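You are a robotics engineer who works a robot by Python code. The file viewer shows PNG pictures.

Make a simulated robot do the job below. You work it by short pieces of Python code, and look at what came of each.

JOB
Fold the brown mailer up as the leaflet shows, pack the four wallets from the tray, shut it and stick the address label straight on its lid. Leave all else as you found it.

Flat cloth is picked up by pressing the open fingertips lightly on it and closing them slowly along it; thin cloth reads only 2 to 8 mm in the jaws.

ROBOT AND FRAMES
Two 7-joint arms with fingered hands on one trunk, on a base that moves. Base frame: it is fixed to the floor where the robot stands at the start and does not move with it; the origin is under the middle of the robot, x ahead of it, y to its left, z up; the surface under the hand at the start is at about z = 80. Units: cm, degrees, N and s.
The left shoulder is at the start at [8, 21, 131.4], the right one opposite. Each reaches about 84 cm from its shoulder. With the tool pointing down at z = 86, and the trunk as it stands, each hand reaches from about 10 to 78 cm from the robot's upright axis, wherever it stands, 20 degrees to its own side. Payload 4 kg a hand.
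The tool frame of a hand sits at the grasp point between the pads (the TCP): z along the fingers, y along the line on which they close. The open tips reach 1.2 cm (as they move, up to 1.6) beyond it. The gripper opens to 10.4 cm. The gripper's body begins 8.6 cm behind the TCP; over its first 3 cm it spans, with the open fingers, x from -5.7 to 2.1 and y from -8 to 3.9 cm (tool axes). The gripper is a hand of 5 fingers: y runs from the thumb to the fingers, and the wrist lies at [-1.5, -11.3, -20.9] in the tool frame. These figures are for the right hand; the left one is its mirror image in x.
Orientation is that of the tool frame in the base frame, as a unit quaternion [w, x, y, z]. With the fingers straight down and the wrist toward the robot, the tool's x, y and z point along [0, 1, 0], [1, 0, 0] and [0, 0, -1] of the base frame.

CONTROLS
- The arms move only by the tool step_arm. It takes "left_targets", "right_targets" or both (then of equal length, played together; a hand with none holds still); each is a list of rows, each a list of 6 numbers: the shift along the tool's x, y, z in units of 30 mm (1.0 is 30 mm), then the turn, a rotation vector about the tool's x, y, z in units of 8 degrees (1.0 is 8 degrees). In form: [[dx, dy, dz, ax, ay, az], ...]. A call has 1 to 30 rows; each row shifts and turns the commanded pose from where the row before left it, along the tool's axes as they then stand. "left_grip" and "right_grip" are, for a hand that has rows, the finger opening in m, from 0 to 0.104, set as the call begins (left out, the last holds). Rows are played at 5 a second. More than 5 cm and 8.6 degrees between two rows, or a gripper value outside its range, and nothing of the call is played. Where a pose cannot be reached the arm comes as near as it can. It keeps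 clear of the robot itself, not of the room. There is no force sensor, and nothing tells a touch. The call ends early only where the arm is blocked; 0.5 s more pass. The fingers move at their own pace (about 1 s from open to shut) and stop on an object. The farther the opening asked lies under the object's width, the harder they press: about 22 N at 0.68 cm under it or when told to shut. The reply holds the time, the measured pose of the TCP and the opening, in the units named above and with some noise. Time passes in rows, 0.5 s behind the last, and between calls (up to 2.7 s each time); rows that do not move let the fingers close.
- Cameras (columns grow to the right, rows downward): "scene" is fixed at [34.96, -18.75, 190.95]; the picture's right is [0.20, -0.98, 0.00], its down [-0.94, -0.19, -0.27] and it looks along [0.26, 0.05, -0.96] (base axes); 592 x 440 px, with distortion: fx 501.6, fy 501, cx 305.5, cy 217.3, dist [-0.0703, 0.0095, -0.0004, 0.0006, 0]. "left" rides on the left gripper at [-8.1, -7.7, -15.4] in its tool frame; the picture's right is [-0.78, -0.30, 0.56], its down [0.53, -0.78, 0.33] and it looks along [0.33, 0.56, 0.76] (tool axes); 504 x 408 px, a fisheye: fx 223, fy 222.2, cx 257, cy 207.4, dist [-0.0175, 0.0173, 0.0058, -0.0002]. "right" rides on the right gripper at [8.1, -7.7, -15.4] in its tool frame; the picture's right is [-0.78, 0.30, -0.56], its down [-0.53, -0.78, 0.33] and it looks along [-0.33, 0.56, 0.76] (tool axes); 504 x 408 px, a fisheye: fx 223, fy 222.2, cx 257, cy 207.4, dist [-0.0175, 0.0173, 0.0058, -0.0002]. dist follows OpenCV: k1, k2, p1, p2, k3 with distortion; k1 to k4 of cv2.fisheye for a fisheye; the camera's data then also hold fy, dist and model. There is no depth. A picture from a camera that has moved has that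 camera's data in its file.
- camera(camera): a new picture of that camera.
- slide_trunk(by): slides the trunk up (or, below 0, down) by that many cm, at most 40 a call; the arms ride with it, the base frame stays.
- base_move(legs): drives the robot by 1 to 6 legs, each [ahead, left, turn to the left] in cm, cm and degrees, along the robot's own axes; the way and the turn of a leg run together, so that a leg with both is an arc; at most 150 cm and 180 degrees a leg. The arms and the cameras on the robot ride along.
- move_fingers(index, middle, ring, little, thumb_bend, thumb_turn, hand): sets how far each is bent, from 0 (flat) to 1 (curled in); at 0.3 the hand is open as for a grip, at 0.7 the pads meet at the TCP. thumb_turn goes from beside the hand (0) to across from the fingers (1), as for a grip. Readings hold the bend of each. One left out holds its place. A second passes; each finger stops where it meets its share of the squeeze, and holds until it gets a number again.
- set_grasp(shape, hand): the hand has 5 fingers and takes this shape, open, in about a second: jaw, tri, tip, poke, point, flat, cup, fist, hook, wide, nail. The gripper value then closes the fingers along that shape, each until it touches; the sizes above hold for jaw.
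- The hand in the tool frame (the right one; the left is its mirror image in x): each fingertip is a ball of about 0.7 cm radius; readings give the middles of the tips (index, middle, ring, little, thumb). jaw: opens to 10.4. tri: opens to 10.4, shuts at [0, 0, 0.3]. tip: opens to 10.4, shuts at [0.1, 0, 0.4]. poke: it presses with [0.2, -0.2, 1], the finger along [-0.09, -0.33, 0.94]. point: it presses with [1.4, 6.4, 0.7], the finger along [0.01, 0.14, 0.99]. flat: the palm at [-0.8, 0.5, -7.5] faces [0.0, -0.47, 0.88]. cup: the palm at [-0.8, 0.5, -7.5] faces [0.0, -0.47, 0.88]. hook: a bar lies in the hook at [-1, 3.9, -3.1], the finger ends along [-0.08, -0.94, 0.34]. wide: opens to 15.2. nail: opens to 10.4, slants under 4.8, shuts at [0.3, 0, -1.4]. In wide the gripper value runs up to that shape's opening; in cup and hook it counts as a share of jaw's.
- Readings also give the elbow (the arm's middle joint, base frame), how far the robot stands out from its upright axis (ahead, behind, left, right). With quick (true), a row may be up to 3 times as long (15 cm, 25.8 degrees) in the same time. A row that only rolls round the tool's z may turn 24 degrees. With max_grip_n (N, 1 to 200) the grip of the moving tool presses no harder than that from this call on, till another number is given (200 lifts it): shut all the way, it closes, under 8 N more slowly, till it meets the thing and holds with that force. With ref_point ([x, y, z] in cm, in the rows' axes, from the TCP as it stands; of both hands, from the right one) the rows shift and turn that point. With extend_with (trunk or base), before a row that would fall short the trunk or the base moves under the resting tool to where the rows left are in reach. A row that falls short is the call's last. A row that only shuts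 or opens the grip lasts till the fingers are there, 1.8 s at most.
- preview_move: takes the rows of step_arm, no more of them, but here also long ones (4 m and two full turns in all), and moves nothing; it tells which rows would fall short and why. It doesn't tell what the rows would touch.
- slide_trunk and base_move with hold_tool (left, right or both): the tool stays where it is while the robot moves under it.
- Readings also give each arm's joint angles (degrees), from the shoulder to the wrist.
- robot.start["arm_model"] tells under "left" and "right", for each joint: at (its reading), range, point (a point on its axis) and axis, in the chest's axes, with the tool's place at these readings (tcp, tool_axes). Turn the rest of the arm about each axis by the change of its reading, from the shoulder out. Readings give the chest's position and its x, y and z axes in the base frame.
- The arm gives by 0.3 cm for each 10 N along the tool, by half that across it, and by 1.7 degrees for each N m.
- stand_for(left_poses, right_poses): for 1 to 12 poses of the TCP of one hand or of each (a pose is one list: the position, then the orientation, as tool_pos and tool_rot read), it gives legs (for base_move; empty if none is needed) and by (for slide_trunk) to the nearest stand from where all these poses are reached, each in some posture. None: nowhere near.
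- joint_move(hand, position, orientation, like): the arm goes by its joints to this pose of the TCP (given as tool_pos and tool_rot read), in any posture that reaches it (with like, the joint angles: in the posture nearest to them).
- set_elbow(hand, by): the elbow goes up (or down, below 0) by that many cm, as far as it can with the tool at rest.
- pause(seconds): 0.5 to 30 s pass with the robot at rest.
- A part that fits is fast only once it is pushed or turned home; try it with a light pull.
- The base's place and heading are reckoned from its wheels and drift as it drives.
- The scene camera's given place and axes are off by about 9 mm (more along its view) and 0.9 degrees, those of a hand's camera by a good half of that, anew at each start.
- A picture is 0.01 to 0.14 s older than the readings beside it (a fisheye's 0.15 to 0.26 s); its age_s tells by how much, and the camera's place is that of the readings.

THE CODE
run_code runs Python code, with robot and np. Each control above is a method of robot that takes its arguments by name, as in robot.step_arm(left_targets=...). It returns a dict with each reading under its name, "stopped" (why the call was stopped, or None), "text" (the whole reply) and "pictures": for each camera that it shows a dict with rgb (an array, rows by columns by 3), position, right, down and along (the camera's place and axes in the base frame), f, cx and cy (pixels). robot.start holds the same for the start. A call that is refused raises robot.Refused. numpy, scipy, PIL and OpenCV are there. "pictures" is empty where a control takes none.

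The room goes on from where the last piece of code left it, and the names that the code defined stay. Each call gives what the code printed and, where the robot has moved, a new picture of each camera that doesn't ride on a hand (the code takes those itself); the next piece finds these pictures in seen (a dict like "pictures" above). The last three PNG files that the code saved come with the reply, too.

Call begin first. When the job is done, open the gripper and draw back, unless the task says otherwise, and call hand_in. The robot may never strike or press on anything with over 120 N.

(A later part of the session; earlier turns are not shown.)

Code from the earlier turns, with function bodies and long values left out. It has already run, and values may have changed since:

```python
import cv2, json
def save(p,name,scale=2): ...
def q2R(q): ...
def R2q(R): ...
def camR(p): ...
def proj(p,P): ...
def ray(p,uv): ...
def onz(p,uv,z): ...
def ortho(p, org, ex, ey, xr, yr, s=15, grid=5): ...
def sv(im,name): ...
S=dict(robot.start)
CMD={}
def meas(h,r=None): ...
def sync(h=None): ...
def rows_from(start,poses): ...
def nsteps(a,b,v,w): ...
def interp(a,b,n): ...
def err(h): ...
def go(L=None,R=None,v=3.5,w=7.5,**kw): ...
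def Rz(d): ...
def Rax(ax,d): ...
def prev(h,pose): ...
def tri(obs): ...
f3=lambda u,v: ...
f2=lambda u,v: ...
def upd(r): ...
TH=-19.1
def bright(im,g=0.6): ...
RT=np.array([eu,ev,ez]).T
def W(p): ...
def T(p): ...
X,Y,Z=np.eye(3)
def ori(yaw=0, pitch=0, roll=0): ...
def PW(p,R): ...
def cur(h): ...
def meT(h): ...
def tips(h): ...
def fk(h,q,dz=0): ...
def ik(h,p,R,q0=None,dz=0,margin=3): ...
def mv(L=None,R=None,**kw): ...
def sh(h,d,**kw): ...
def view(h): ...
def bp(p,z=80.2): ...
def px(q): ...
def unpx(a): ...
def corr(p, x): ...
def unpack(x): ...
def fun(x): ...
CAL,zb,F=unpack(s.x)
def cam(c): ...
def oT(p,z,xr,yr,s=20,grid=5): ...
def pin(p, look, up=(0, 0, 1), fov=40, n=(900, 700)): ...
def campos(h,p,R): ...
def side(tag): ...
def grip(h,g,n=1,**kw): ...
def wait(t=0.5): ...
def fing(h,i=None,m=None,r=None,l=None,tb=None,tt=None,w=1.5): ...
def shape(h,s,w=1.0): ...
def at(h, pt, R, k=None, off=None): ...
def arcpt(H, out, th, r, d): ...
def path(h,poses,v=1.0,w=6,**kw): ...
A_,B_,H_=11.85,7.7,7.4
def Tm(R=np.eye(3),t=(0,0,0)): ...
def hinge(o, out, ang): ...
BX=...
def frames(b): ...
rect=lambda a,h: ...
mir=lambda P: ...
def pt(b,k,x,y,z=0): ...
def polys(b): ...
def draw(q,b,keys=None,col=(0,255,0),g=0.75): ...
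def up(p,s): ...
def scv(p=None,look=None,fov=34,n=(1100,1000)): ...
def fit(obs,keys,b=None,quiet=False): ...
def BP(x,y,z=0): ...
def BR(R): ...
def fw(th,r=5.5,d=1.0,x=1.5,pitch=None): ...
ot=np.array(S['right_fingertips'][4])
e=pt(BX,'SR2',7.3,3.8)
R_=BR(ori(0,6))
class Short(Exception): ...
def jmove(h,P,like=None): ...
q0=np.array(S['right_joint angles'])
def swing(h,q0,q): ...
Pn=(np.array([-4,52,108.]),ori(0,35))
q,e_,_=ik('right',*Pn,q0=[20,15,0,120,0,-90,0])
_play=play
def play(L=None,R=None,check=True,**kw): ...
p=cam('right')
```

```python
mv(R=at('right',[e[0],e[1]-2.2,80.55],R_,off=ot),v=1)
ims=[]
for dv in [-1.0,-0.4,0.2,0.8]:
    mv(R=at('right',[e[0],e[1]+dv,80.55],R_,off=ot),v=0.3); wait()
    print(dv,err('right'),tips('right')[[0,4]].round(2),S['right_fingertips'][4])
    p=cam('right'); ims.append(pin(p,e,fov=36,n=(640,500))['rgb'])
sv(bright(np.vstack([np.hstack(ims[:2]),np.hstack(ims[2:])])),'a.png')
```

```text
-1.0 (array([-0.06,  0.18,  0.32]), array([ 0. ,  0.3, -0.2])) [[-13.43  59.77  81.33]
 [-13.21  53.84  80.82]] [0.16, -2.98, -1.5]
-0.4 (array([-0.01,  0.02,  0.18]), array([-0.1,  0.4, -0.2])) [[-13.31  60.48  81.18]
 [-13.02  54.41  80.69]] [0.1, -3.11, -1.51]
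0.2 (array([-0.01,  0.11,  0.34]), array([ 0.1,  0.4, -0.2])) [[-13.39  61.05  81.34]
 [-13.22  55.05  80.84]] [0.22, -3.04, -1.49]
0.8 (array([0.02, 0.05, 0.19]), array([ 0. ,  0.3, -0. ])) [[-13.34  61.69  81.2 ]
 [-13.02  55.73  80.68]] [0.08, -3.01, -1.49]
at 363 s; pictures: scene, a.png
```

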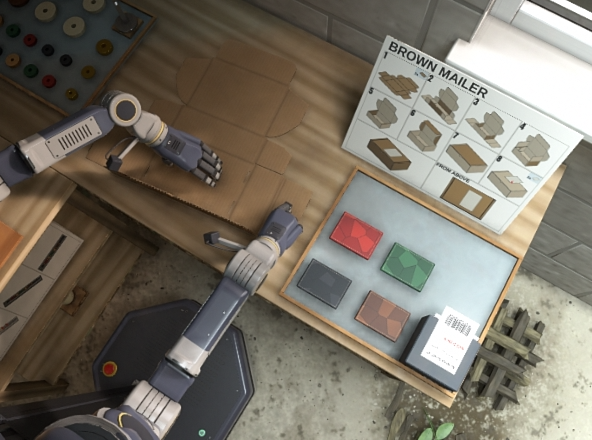

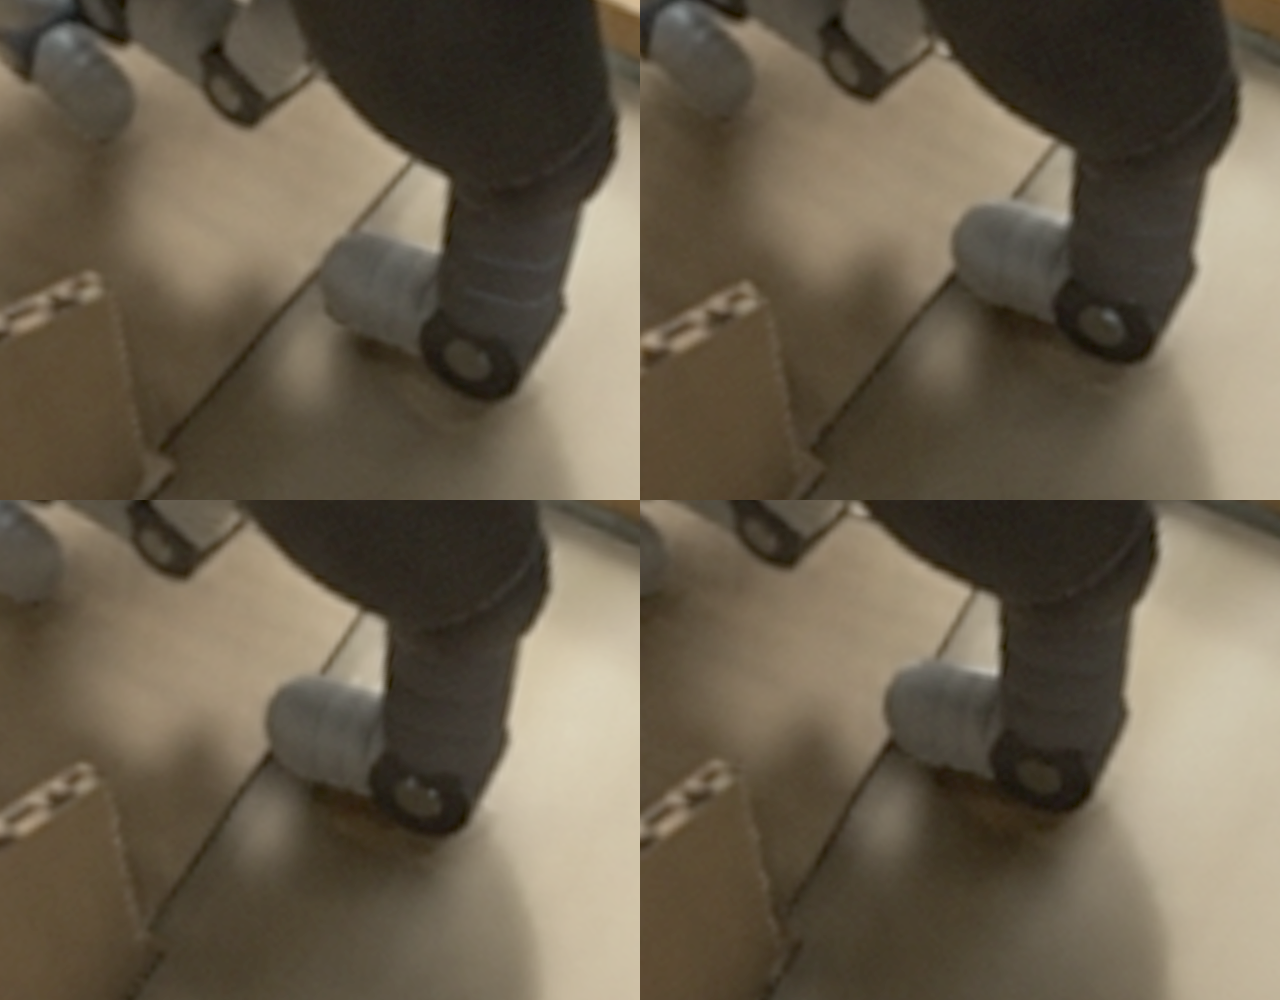

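```python
ims=[]
for dv,z in [(1.0,81.3),(1.2,82.2),(1.3,83.2)]:
    mv(R=at('right',[e[0],e[1]+dv,z],R_,off=ot),v=0.3); wait()
    p=cam('right'); ims.append(pin(p,e+[0,1,1],fov=40,n=(640,500))['rgb'])
ims.append(pin(cam('left'),e+[0,2,0],fov=30,n=(640,500))['rgb'])
sv(bright(np.vstack([np.hstack(ims[:2]),np.hstack(ims[2:])])),'a.png')
```

```text
at 372 s; pictures: scene, a.png
```

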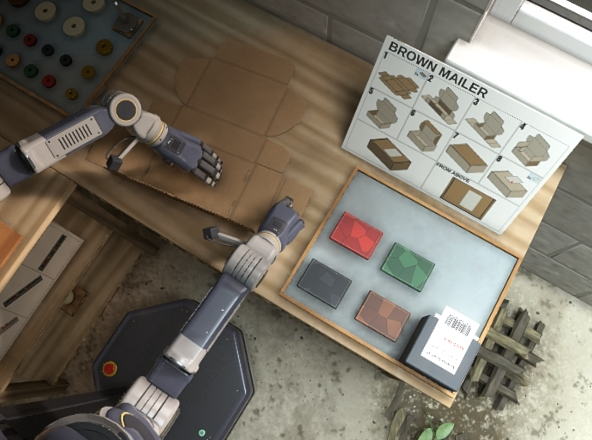

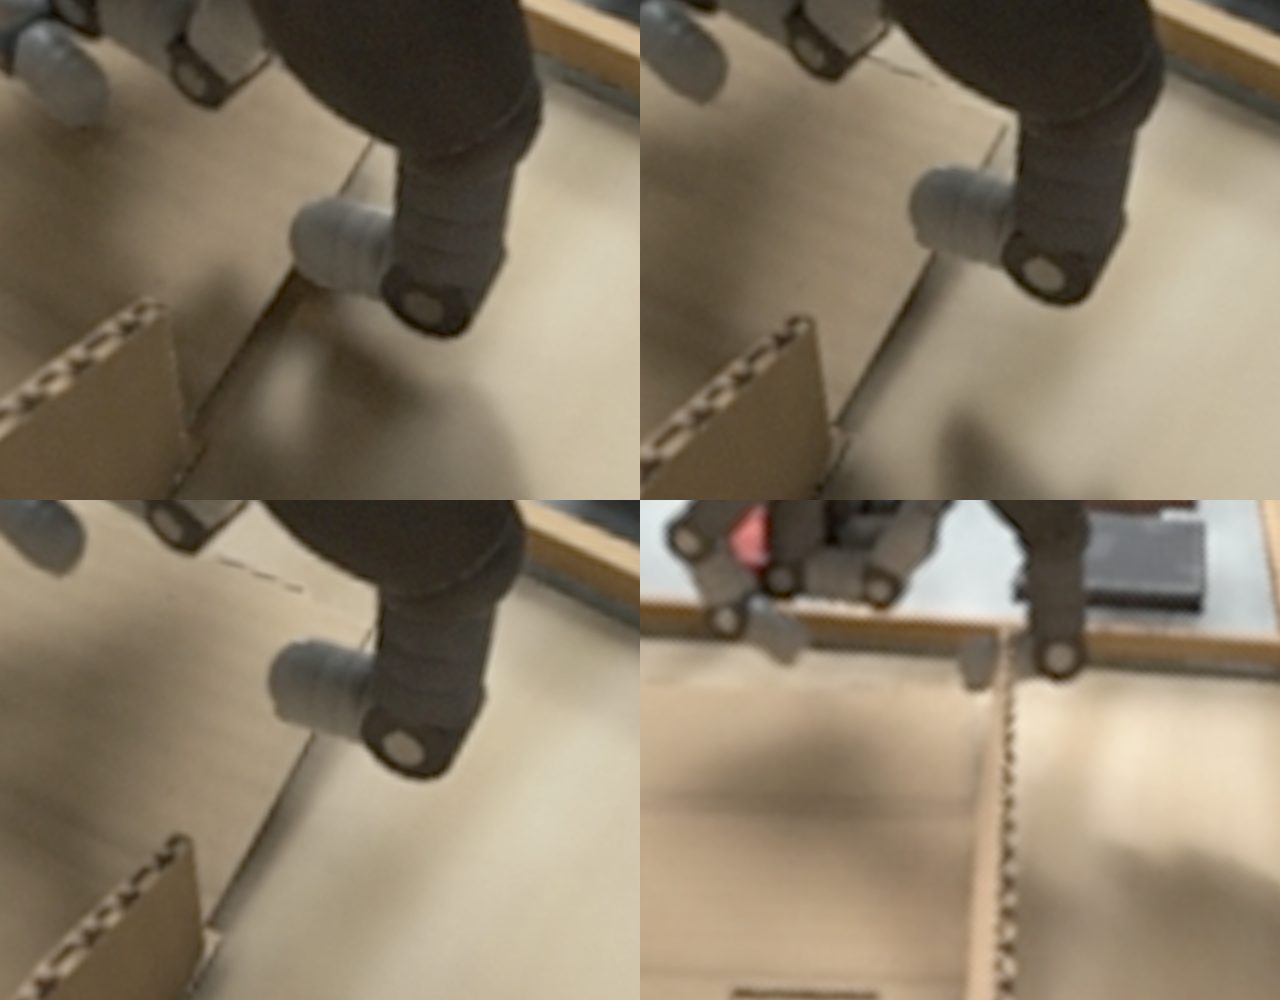

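```python
sh('right',[3,0,10]); 
sh('left',[0,0,3],v=1); sh('left',[0,0,10])
mv(R=([2,56,100],ori(30,15)))
mv(L=([-39,52,96],ori(-10,5)),lg=0.04); wait(1)
print(S['left_joint angles'],S['left_fingertips'])
pl=up(cam('left'),2.0); sv(draw(pl,BX),'b.png'); qs=scv(); sv(draw(qs,BX),'c.png')
```

```text
[85.7, 11.4, -107.4, 117.6, -0.9, -73.3, 17.3] [[-0.57, 2.65, 0.41], [1.01, 2.71, 0.3], [2.61, 2.82, -0.03], [4.35, 3.05, -1.18], [0.01, -2.7, 0.26]]
at 383 s; pictures: scene, b.png, c.png
```

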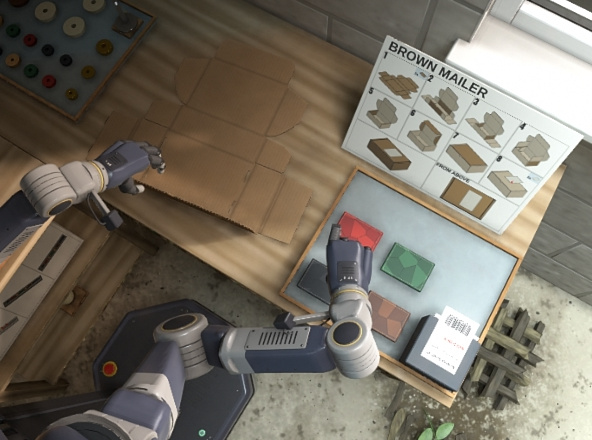

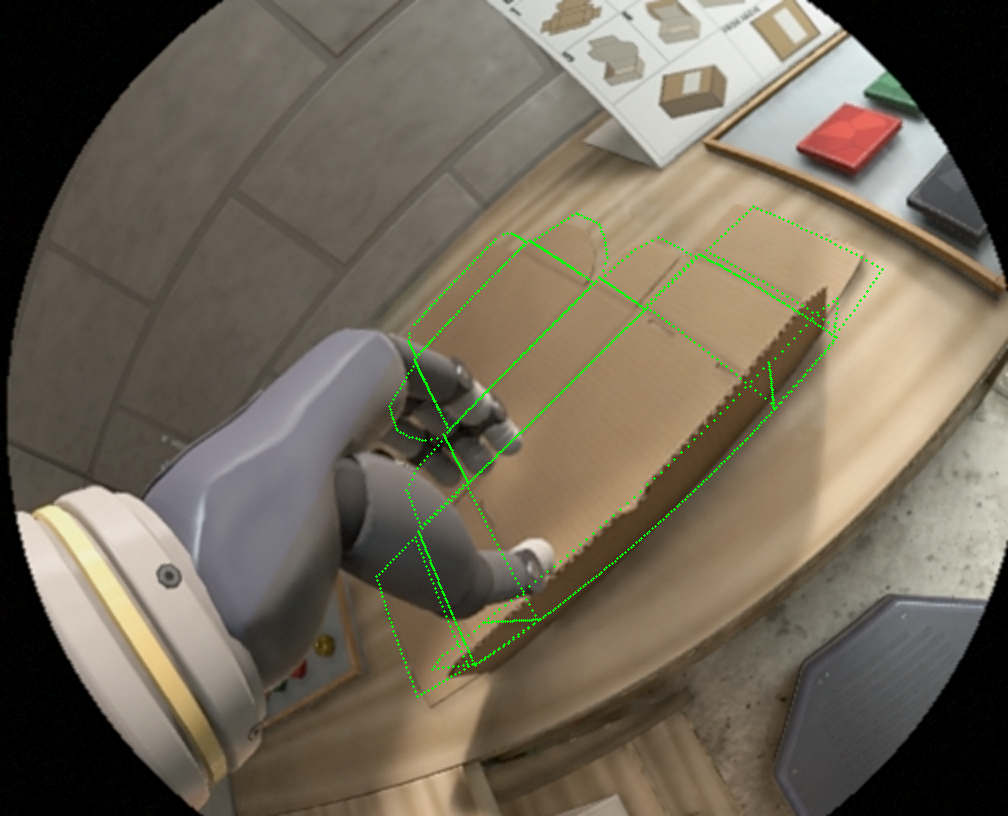

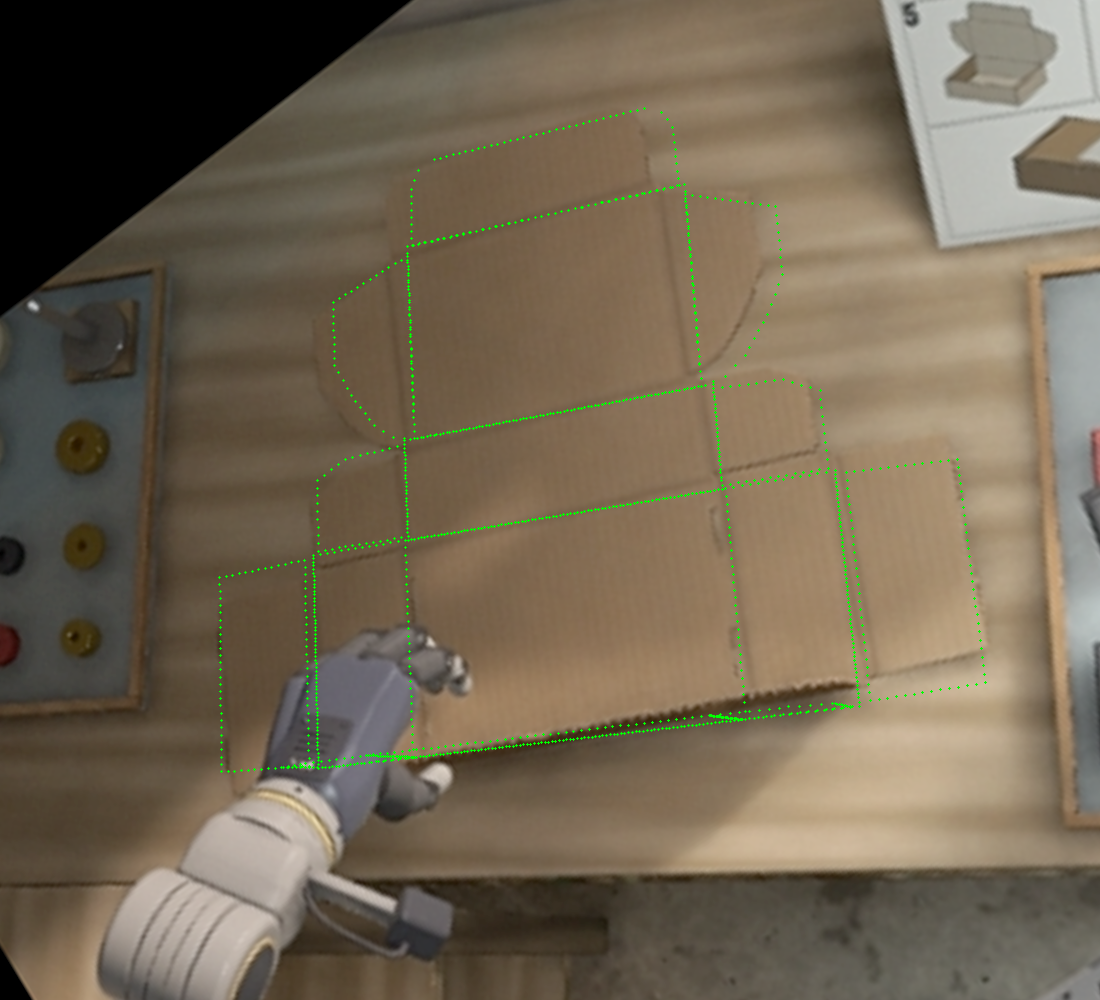

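```python
fit([(qs,('lid',10.8,14.95),(660,187)),(qs,('lid',10.8,0),(689,373)),(qs,('floor',A_,B_),(720,473)),(qs,('SR2',7.15,7.15),(987,651)),(qs,('SL2',-7.15,7.15),(234,793)),(qs,('SR2',-7.15,7.15),(948,437)),(pl,('F',0,7.4),(630,496)),(pl,('SL2',-7.15,7.15),(430,706)),(pl,('SR2',7.15,7.15),(864,255))],['u','v','yaw','F'])
def wallpose(k,x,r,flip=False,tilt=0):
    # tool at panel point (x,r) (mid board), z pointing to the hinge, y toward the inner face (or the outer if flip)
    M=frames(BX)[k]; z=-M[:3,1]; y=M[:3,2]*(-1 if flip else 1); R=np.array([np.cross(y,z),y,z]).T@Rax(X,-tilt)
    return (M@np.array([x,r,-0.15,1]))[:3],R
Pg=wallpose('F',3.0,5.6); print(Pg,ori(6,5))
mv(L=(Pg[0]+[0,0,5],Pg[1])); mv(L=Pg,v=1.5)
grip('left',0.0,max_grip_n=12); wait(1); print(S['left_grip_width'],S['left_fingertips'],err('left'))
pl=up(cam('left'),2.0); sv(draw(pl,BX),'b.png')
```

```text
{'u': -37.08, 'v': 60.86, 'yaw': 7.22, 'F': 85.41} [0.53 0.26 0.24 0.23 0.31 0.3  0.07 0.32 0.26]
(array([-39.01336676,  52.25109576,  85.62003628]), array([[-0.99207089, -0.12527647, -0.0100575 ],
       [-0.12567954,  0.98888918,  0.07939043],
       [ 0.        ,  0.08002495, -0.99679286]])) [[-0.9945219  -0.1041307  -0.00911026]
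 [-0.10452846  0.99073744  0.08667829]
 [ 0.          0.08715574 -0.9961947 ]]
0.02 [[-0.61, 0.32, 0.43], [1.03, 0.31, 0.44], [2.66, 0.21, 0.04], [4.28, 0.18, -1.26], [0.02, -0.98, 0.31]] (array([0.07, 0.07, 0.05]), array([ 0. , -0.4,  0.1]))
at 389 s; pictures: scene, b.png
```

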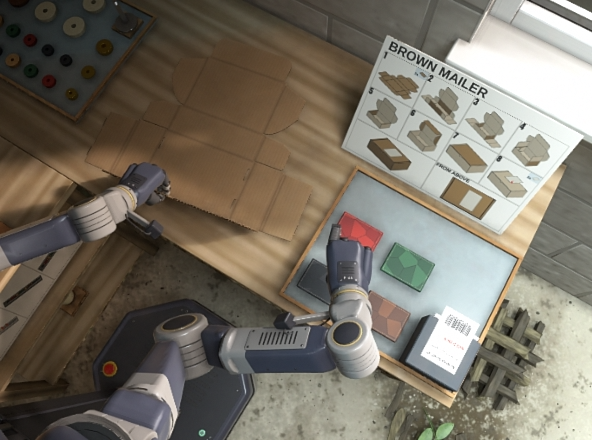

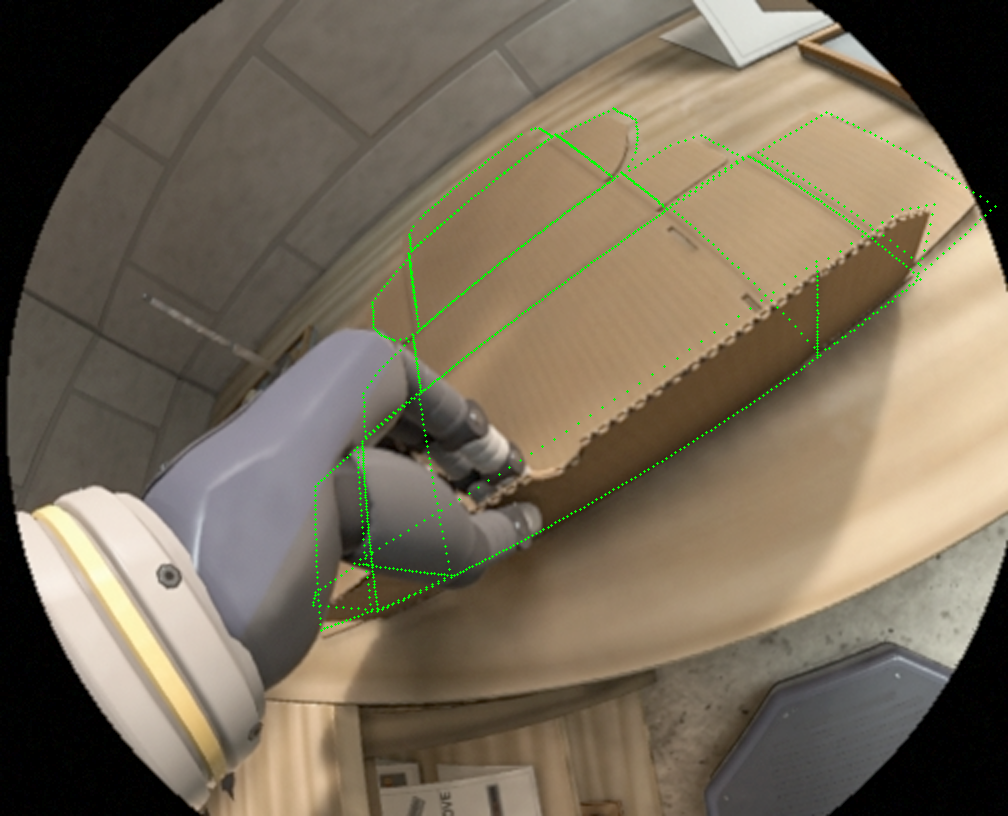

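```python
def carry(h,u,v,yaw,dz=0,v_=0.8):
    p,R=cur(h); c=np.array([BX['u'],BX['v'],0]); Rr=Rz(yaw-BX['yaw'])
    mv(**{h[0].upper():(Rr@(p-c)+[u,v,dz],Rr@R)},v=v_,w=1.5); BX.update(u=u,v=v,yaw=yaw)
carry('left',-34.5,55.4,-1.0); wait()
shape('right','flat',1.5)
pl=up(cam('left'),2.0); sv(draw(pl,BX),'b.png'); qs=scv(); sv(draw(qs,BX),'c.png')
print(S['right_joint angles'],T(S['right_elbow']))
```

```text
[-15.4, 29.1, 64.4, 100.9, 25.2, -101.8, -71.6] [-12.40878963  29.08053713 104.54      ]
at 393 s; pictures: scene, b.png, c.png
```

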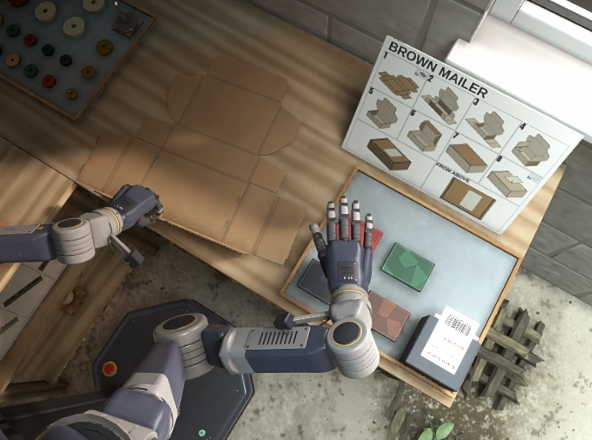

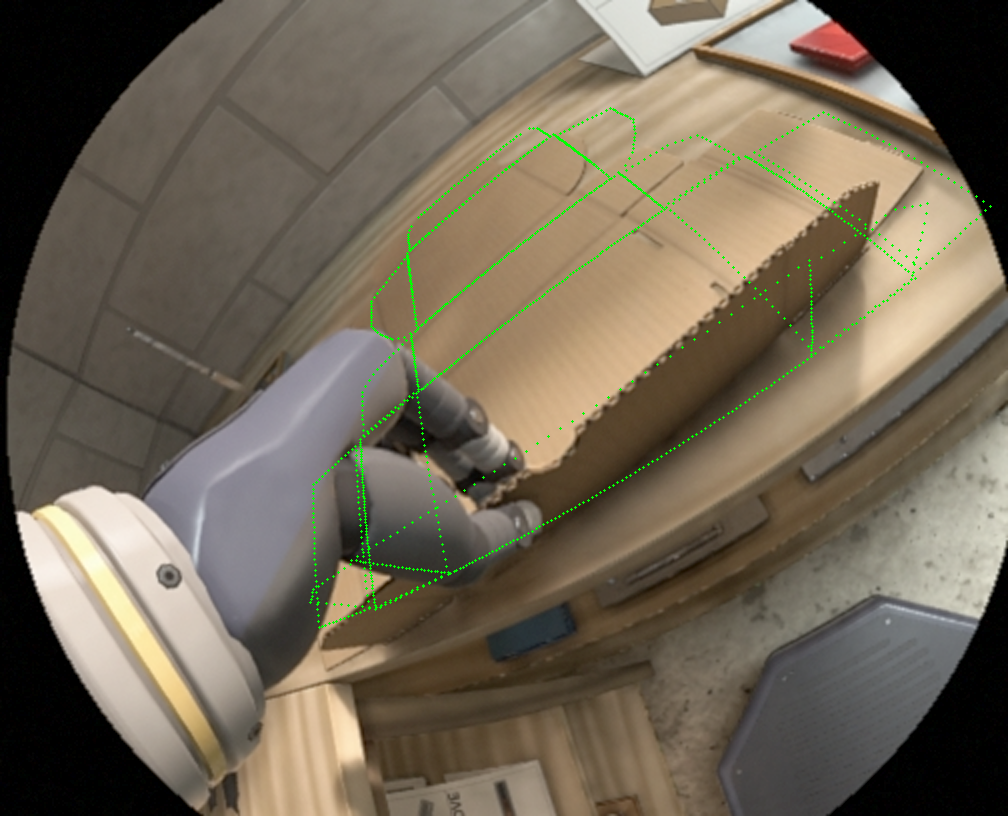

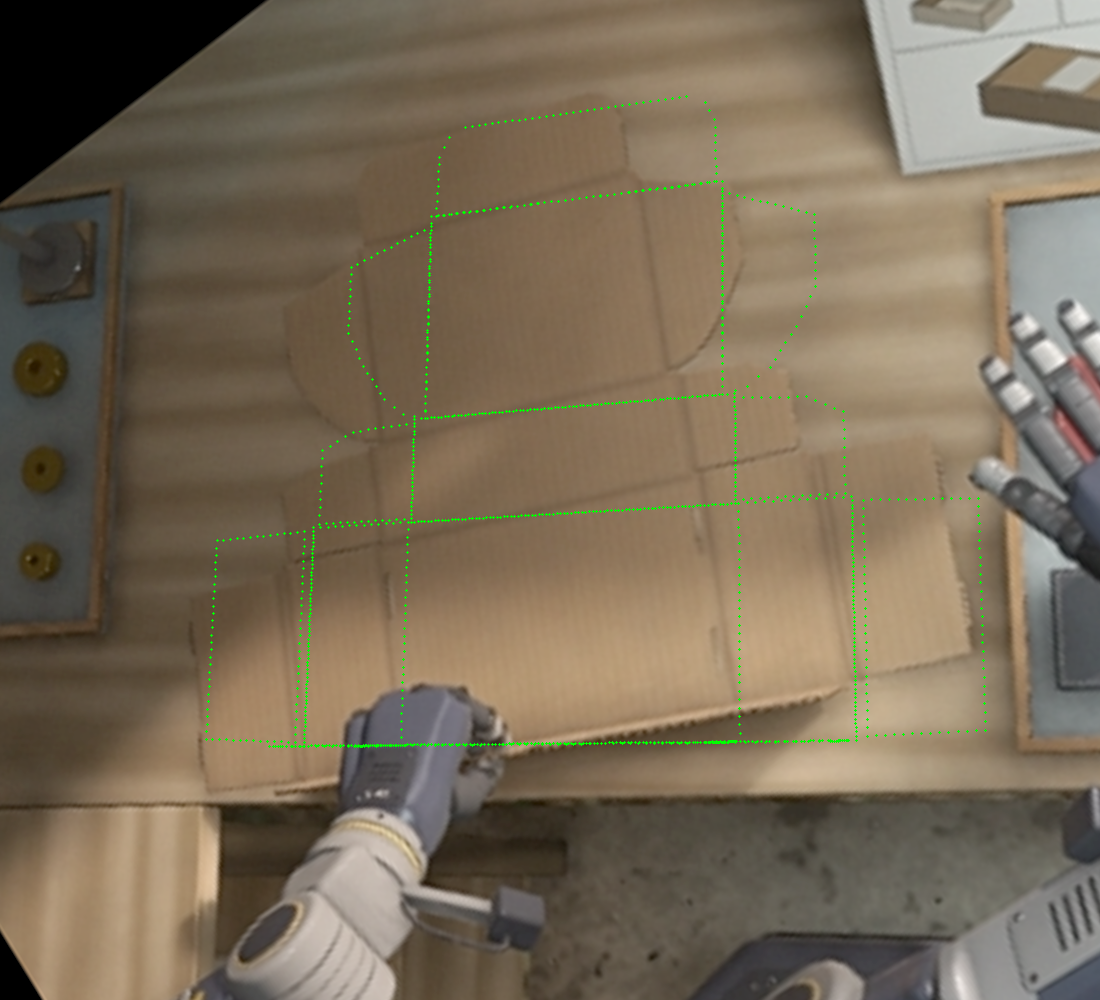

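```python
fit([(qs,('lid',10.8,14.95),(637,178)),(qs,('lid',10.8,0),(668,370)),(qs,('floor',A_,B_),(697,470)),(qs,('SR2',7.15,7.15),(971,652)),(qs,('SL2',-7.15,7.15),(205,790)),(qs,('SL2',7.15,7.15),(192,600)),(pl,('F',0,7.4),(553,447)),(pl,('SL2',-7.15,7.15),(328,667)),(pl,('SR2',7.15,7.15),(923,172))],['u','v','yaw','F'])
oi=np.array([1.19,9.7,-2.4])
def bw(th,r,x,yaw,pitch,off,d=1.0):
    return at('right',arcpt(BP(x,B_),BR(Y),th,r,d),BR(ori(yaw,pitch)),off=off)
for th,r,x,yaw,pitch in [(10,13,18,90,26),(10,13,7,90,26),(50,13,7,95,26),(90,13,7,100,15),(110,13,7,100,10),(10,13,7,75,26)]:
    P=bw(th,r,x,yaw,pitch,oi); q,e_,pts=ik('right',*P,q0=[-40,20,60,70,0,-60,0]); print(th,P[0].round(1),q.round(0),round(e_,2),pts[3].round(0),pts[5].round(0))
```

```text
{'u': -35.77, 'v': 55.77, 'yaw': 7.98, 'F': 78.4} [0.66 0.11 0.3  0.21 0.2  0.38 0.07 0.46 0.17]
10 [-13.4  81.   74.9] [   6.   56.   56.    5.    4.  -72. -129.] 17.69 [ -6.  41. 114.] [  1.  66. 100.]
10 [-24.3  79.5  74.9] [  -4.   55.   59.    5.    6.  -67. -126.] 16.07 [-10.  40. 113.] [-7. 66. 99.]
50 [-24.   76.3  83. ] [  -3.   61.   57.    5.    4.  -78. -123.] 11.62 [ -9.  42. 116.] [ -6.  69. 103.]
90 [-22.1  69.2  88.2] [  -3.   65.   51.    5.   -2.  -86. -120.] 4.07 [-10.  43. 117.] [ -7.  71. 107.]
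110 [-21.1  64.8  88.6] [  -4.   65.   50.    5.   -5.  -88. -119.] 0.07 [-10.  43. 117.] [ -7.  71. 107.]
10 [-24.   77.5  74.9] [  -4.   53.   64.    5.   10.  -60. -123.] 11.64 [-10.  39. 112.] [-7. 64. 96.]
at 393 s; pictures: none, as the robot has not moved
```

```python
def withstand(u,v,hd,z,f):
    old=(S['chest axes'],S['chest position'])
    S['chest axes']=(Rz(TH+hd)).T.tolist(); S['chest position']=W([u,v,z]).tolist()
    try: return f()
    finally: S['chest axes'],S['chest position']=old
oml=np.array([1.0,10.58,-1.98])
PH=at('left',BP(0,B_-2.2,0.8),BR(ori(-10,-3)),off=oml)
def test():
    for th,r,x,yaw,pitch,off in [(10,12,16,80,26,oi),(10,12,7,80,26,oi),(50,12,7,85,26,oi),(90,12,7,95,15,oi),(70,5.5,9,105,10,oi),(125,5.5,9,100,0,oi)]:
        P=bw(th,r,x,yaw,pitch,off); q,e_,pts=ik('right',*P,q0=[-40,20,60,70,0,-60,0]); print('  ',th,q.round(0),round(e_,2),pts[3].round(0),pts[5].round(0))
    for P in (PH,cur('left')):
        q,e_,pts=ik('left',*P); print('   L',q.round(0),round(e_,2),pts[3].round(0),pts[5].round(0))
for st in [(-28,15.5,0,115),(-24,15,20,120),(-20,15,30,120)]:
    print(st); withstand(*st,test)
```

```text
(-28, 15.5, 0, 115)
   10 [   9.   64.   58.    5.    4.  -86. -117.] 2.56 [ -5.  50. 101.] [ 4. 76. 90.]
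   10 [   0.   63.   60.    5.    6.  -81. -113.] 0.89 [ -9.  49. 101.] [-5. 77. 89.]
   50 [  -9.   60.   49.   30.   19. -100. -105.] 0.0 [-12.  48.  99.] [-4. 77. 96.]
   90 [  -2.   51.    6.   54.   50. -112.  -87.] 0.0 [-8. 45. 95.] [ -6.  74. 104.]
   70 [  -8.   66.   41.   22.    4. -106. -116.] 0.0 [-12.  50. 102.] [-7. 79. 99.]
   125 [   2.   46.   -7.   61.   44. -112.  -90.] 0.0 [-6. 43. 93.] [ -8.  71. 104.]
   L [  82.   13. -123.  123.  -11.  -90.   39.] 0.0 [-57.  23.  86.] [-38.  40. 101.]
   L [  81.   20. -131.  139.  -18.  -98.   47.] 0.0 [-61.  23.  87.] [-39.  34. 106.]
(-24, 15, 20, 120)
   10 [  30.   57.   59.    5.    4.  -87. -123.] 0.21 [ -4.  54. 103.] [ 4. 79. 89.]
   10 [  11.   50.   56.   23.   17.  -88. -117.] 0.0 [-12.  51. 100.] [-4. 78. 89.]
   50 [   3.   45.   49.   48.   27. -105. -106.] 0.0 [-14.  49.  98.] [-4. 77. 96.]
   90 [  18.   36.    5.   70.   51. -112.  -87.] 0.0 [-8. 45. 95.] [ -6.  74. 104.]
   70 [   5.   49.   38.   45.   13. -112. -116.] 0.0 [-14.  50.  99.] [-7. 79. 99.]
   125 [  20.   31.   -2.   75.   40. -112.  -92.] 0.0 [-7. 43. 93.] [ -8.  71. 104.]
   L [  93.   -2. -131.  106.  -10.  -75.   15.] 0.0 [-46.  14.  90.] [-38.  40. 101.]
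   L [  76.   14. -123.  123.   -9.  -79.   30.] 0.0 [-55.  13.  91.] [-39.  34. 106.]
(-20, 15, 30, 120)
   10 [  30.   48.   54.   26.   15.  -96. -120.] 0.0 [-8. 54. 99.] [ 4. 79. 89.]
   10 [  13.   43.   55.   37.   24.  -92. -114.] 0.0 [-13.  51.  97.] [-4. 78. 89.]
   50 [   7.   40.   51.   57.   30. -106. -103.] 0.0 [-14.  49.  96.] [-4. 77. 96.]
   90 [  26.   31.    5.   77.   53. -112.  -84.] 0.0 [-7. 46. 93.] [ -6.  74. 104.]
   70 [  18.   40.   21.   55.   31. -112. -107.] 0.0 [-10.  50.  96.] [-7. 79. 99.]
   125 [  30.   26.   -5.   82.   42. -112.  -88.] 0.0 [-6. 44. 92.] [ -8.  71. 104.]
   L [ 102.   -9. -136.  101.   -7.  -73.    1.] 0.0 [-39.  12.  90.] [-38.  40. 101.]
   L [  89.    2. -127.  118.   -3.  -76.    7.] 0.0 [-43.   9.  90.] [-39.  34. 106.]
at 393 s; pictures: none, as the robot has not moved
```

```python
G=[np.eye(3),np.zeros(3)]
def upd(r):
    r=dict(r); Rg,tg=G
    for h in ('left','right'):
        if h+'_tool_pos' in r:
            r[h+'_tool_pos']=(Rg@np.array(r[h+'_tool_pos'])+tg).tolist(); r[h+'_tool_rot']=R2q(Rg@q2R(r[h+'_tool_rot'])); r[h+'_elbow']=(Rg@np.array(r[h+'_elbow'])+tg).tolist()
    if 'chest position' in r:
        r['chest position']=(Rg@np.array(r['chest position'])+tg).tolist(); r['chest axes']=(np.array(r['chest axes'])@Rg.T).tolist()
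    S.update(r)
    if r.get('stopped'): print('STOPPED:',r['stopped'])
    return r
def cam(c):
    p=corr(robot.camera(camera=c)['pictures'][c],CAL[c])
    if c!='scene':
        Rg,tg=G; p['position']=Rg@p['position']+tg
        for k in ('right','down','along'): p[k]=Rg@p[k]
    return p
def jmove(h,P,like=None):
    p,R=PW(*P); Rg,tg=G; a=dict(hand=h,position=[float(x) for x in Rg.T@(p-tg)],orientation=R2q(Rg.T@R))
    if like is not None: a['like']=[float(x) for x in like]
    r=upd(robot.joint_move(**a)); CMD[h]=(p,R); print(h,S[h+'_joint angles'],err(h))
    if np.linalg.norm(err(h)[0])>1: sync(h); raise Short()
def stand():
    x,y,hd=S['robot x, y, heading']; p=T(G[0]@np.array([x,y,0])+G[1]); return p[0],p[1],hd+np.degrees(np.arctan2(G[0][1,0],G[0][0,0]))-TH
def drive(u,v,hd,**kw):
    a,b,c=stand(); d=Rz(-c)@np.array([u-a,v-b,0])
    legs=[]
    if np.hypot(d[0],d[1])>0.3: legs.append([float(d[1]),float(-d[0]),0])
    if abs(hd-c)>0.5: legs.append([0,0,float(hd-c)])
    r=upd(robot.base_move(legs=legs,**kw)); sync(); print(np.round(stand(),2))
PREF=(np.array([14,60,102.]),ori(10,15))
def drift(ref=None,z=81.5,xr=(-8,22),yr=(45,84)):
    wait(1); p=cam('right'); s=12
    f=lambda p: cv2.GaussianBlur(oT(p,z,xr,yr,s=s,grid=0).astype(np.float32)@np.array([0.6,0.3,0.1],np.float32),(0,0),2)
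    a,b=f(ref or REF),f(p); M=np.eye(2,3,dtype=np.float32)
    for sg in (8,3,1):
        cc,M=cv2.findTransformECC(cv2.GaussianBlur(a,(0,0),sg),cv2.GaussianBlur(b,(0,0),sg),M,cv2.MOTION_EUCLIDEAN,(3,100,1e-6),None,1)
    K=np.array([[s,0,-xr[0]*s],[0,-s,yr[1]*s],[0,0,1.]]); D=np.linalg.inv(np.linalg.inv(K)@np.vstack([M,[0,0,1]])@K)
    Rd=np.eye(3); Rd[:2,:2]=D[:2,:2]; td=np.r_[D[:2,2],0]
    c=np.array([-30,55,0.]); print('cc',round(cc,3),'turn',np.degrees(np.arctan2(Rd[1,0],Rd[0,0])).round(2),'shift at box',(Rd@c+td-c).round(2))
    sv(np.hstack([a,b]).astype(np.uint8),'d.png')
    Rw=RT@Rd@RT.T; tw=RT@td; G[1]=Rw@G[1]+tw; G[0]=Rw@G[0]
    for h in CMD: CMD[h]=(Rw@CMD[h][0]+tw,Rw@CMD[h][1])
    wait()
grip('left',0.04); wait(0.5); sh('left',[0,0,6],v=2); mv(L=([-42,50,108],ori(0,20)))
mv(R=PREF); wait(1); REF=cam('right'); sv(oT(REF,81.5,(-30,40),(40,90),s=14),'a.png'); print(stand())
```

```text
(np.float64(-27.950347999255268), np.float64(8.195306383566558), np.float64(-1.1999999999999993))
at 400 s; pictures: scene, a.png
```

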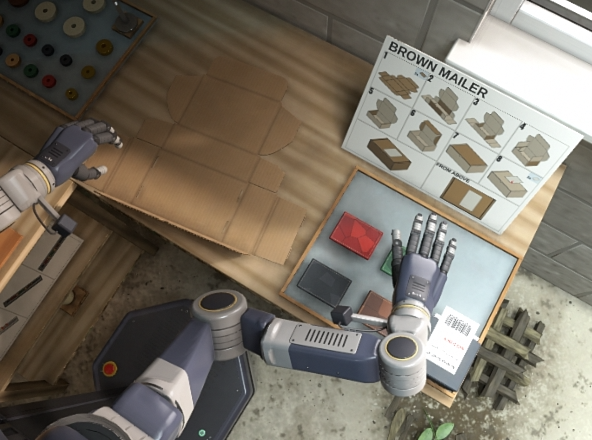

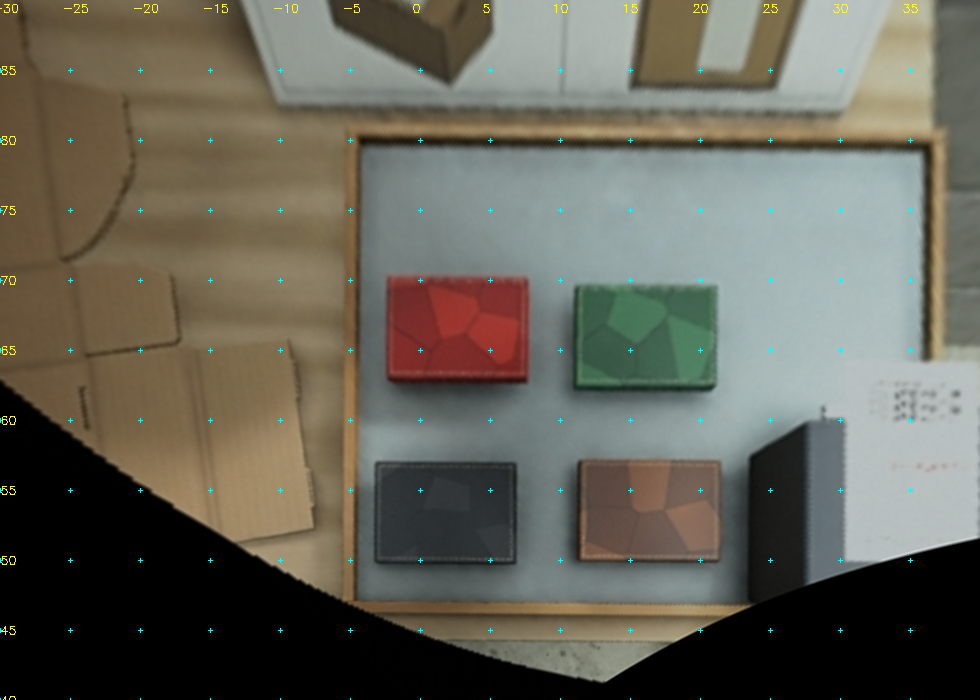

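```python
mv(R=([8,46,112],ori(0,30)),L=([-38,50,112],ori(-15,25)))
drive(-23,13.5,24)
upd(robot.slide_trunk(by=-10)); sync(); print(cur('right')[0],cur('left')[0],T(S['right_elbow']),T(S['left_elbow']),S['right_joint angles'],S['left_joint angles'])
mv(R=PREF); drift(xr=(-7,23),yr=(46,82)); print(stand(),T(S['right_elbow']),S['right_joint angles'])
```

```text
[-23.11  14.22  24.8 ]
[ -6.87865342  62.95491821 102.04      ] [-49.98419266  46.94886351 102.17      ] [-16.22447816  36.58511048  93.3       ] [-59.4734773   10.05262146  95.02      ] [-17.4, 21.5, 85.4, 133.7, 42.7, -104.6, -50.7] [66.1, 27.9, -91.9, 141.0, 3.0, -80.1, 29.4]
cc 0.994 turn -1.26 shift at box [0.55 0.26 0.  ]
(np.float64(-23.457714578672636), np.float64(14.33708379974478), np.float64(23.544318928734448)) [ 2.57973635 39.28601094 94.47      ] [71.5, 30.5, 17.5, 113.5, 45.8, -115.5, -42.7]
at 410 s; pictures: scene, d.png
```

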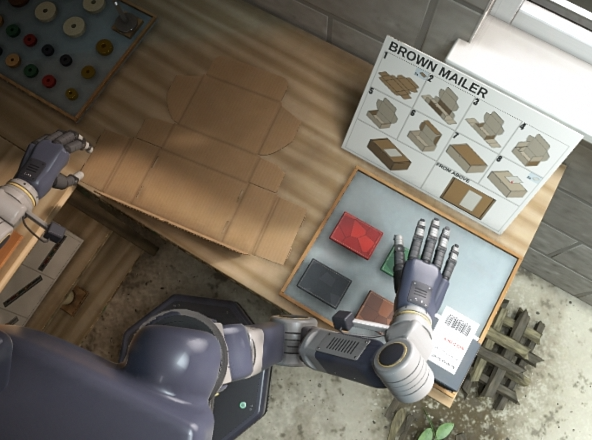

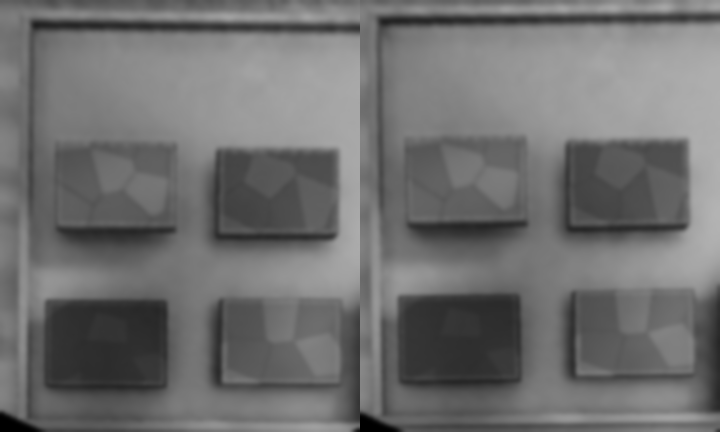

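```python
BX['F']=84
Pg=wallpose('F',3.0,5.6)
mv(L=(Pg[0]+[0,0,5],Pg[1]))
P=bw(10,12,20,80,26,oi); mv(R=(P[0]+[2,-2,12],BR(ori(60,20))))
print(S['right_joint angles'],T(S['right_elbow']),S['left_joint angles'],T(S['left_elbow']))
pl=up(cam('left'),2.0); sv(draw(pl,BX),'b.png'); qs=scv(); sv(draw(qs,BX),'c.png'); pr=up(cam('right'),2.0); sv(draw(pr,BX),'a.png')
```

```text
[46.1, 34.5, -4.4, 65.5, 59.5, -92.6, -80.0] [-1.40406751 43.66595469 95.57      ] [35.5, 13.7, -90.0, 123.7, -14.7, -90.6, 38.7] [-53.10343815  14.85774199  92.35      ]
at 414 s; pictures: scene, b.png, c.png, a.png
```

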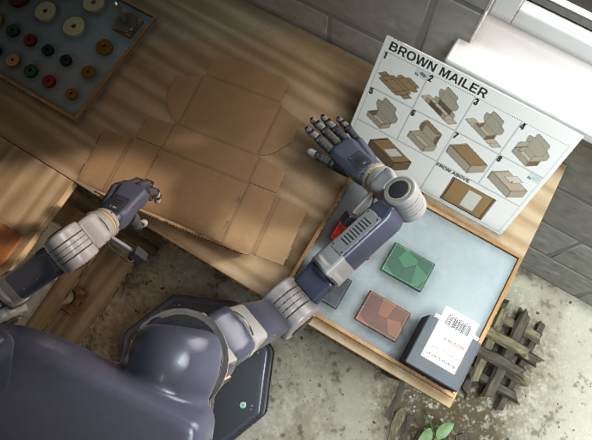

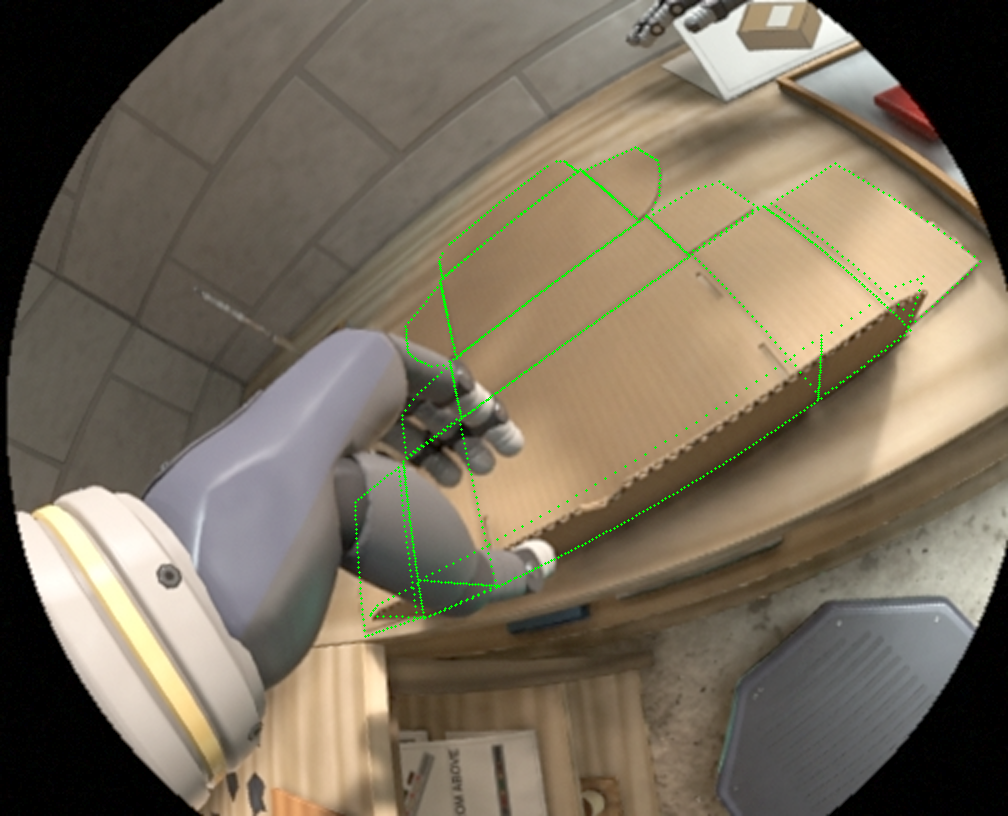

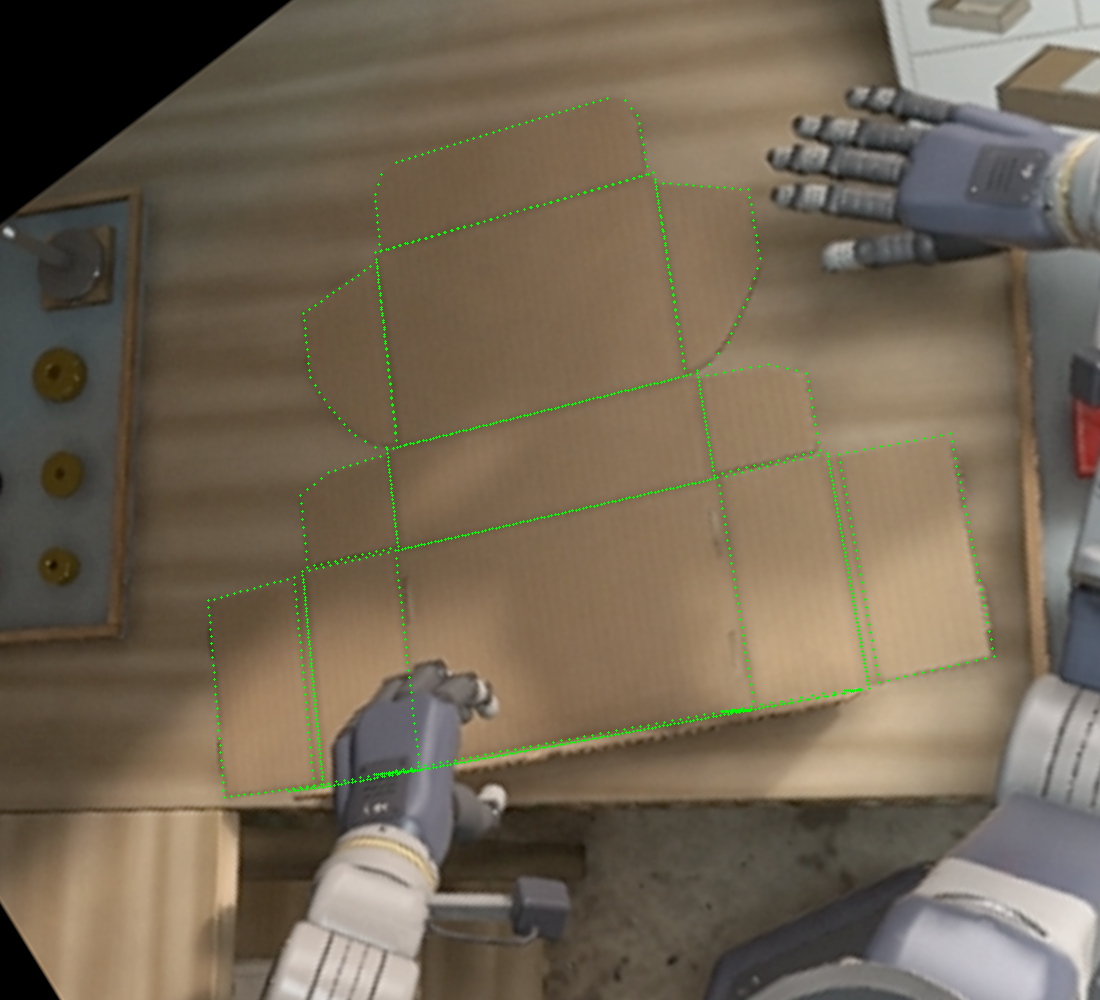

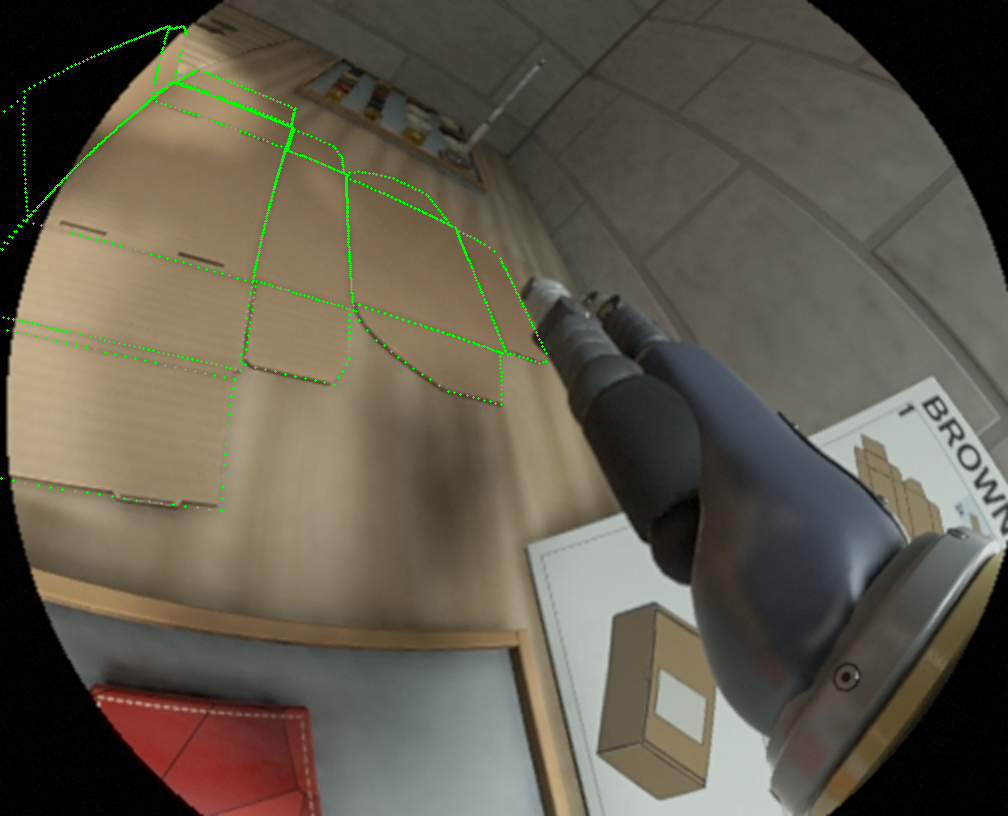

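```python
fit([(pl,('F',0,7.4),(592,491)),(pl,('FR',5.6,7.2),(926,292))],['F'])
Pg=wallpose('F',3.0,5.6); mv(L=(Pg[0]+[0,0,3],Pg[1])); mv(L=Pg,v=1.5)
grip('left',0.0,max_grip_n=12); wait(1)
def about(P,o,ax,ang):
    Rr=Rax(ax,ang); return (o+Rr@(P[0]-o),Rr@P[1])
P0=cur('left'); P0=(P0[0]-[0,0,0.15],P0[1])
path('left',[about(P0,BP(0,-B_,-0.2),BR(X),a) for a in range(0,31,5)],v=0.5); wait(1)
print(err('left'),S['left_fingertips'])
b=dict(BX); b['F']=65; b['tx']=14; b['v']-=0.2; b['z']+=1.86
pr=up(cam('right'),2.0); sv(draw(pr,b),'a.png'); pl=up(cam('left'),2.0); sv(draw(pl,b),'b.png')
```

```text
{'F': 80.31} [0.55 0.53]
(array([ 0.18,  0.07, -0.03]), array([ 0.7,  2.2, -0.1])) [[-0.59, 0.62, 0.38], [0.96, 0.43, 0.43], [2.73, 0.33, 0.02], [4.3, 0.28, -1.29], [0.01, -0.74, 0.3]]
at 422 s; pictures: scene, a.png, b.png
```

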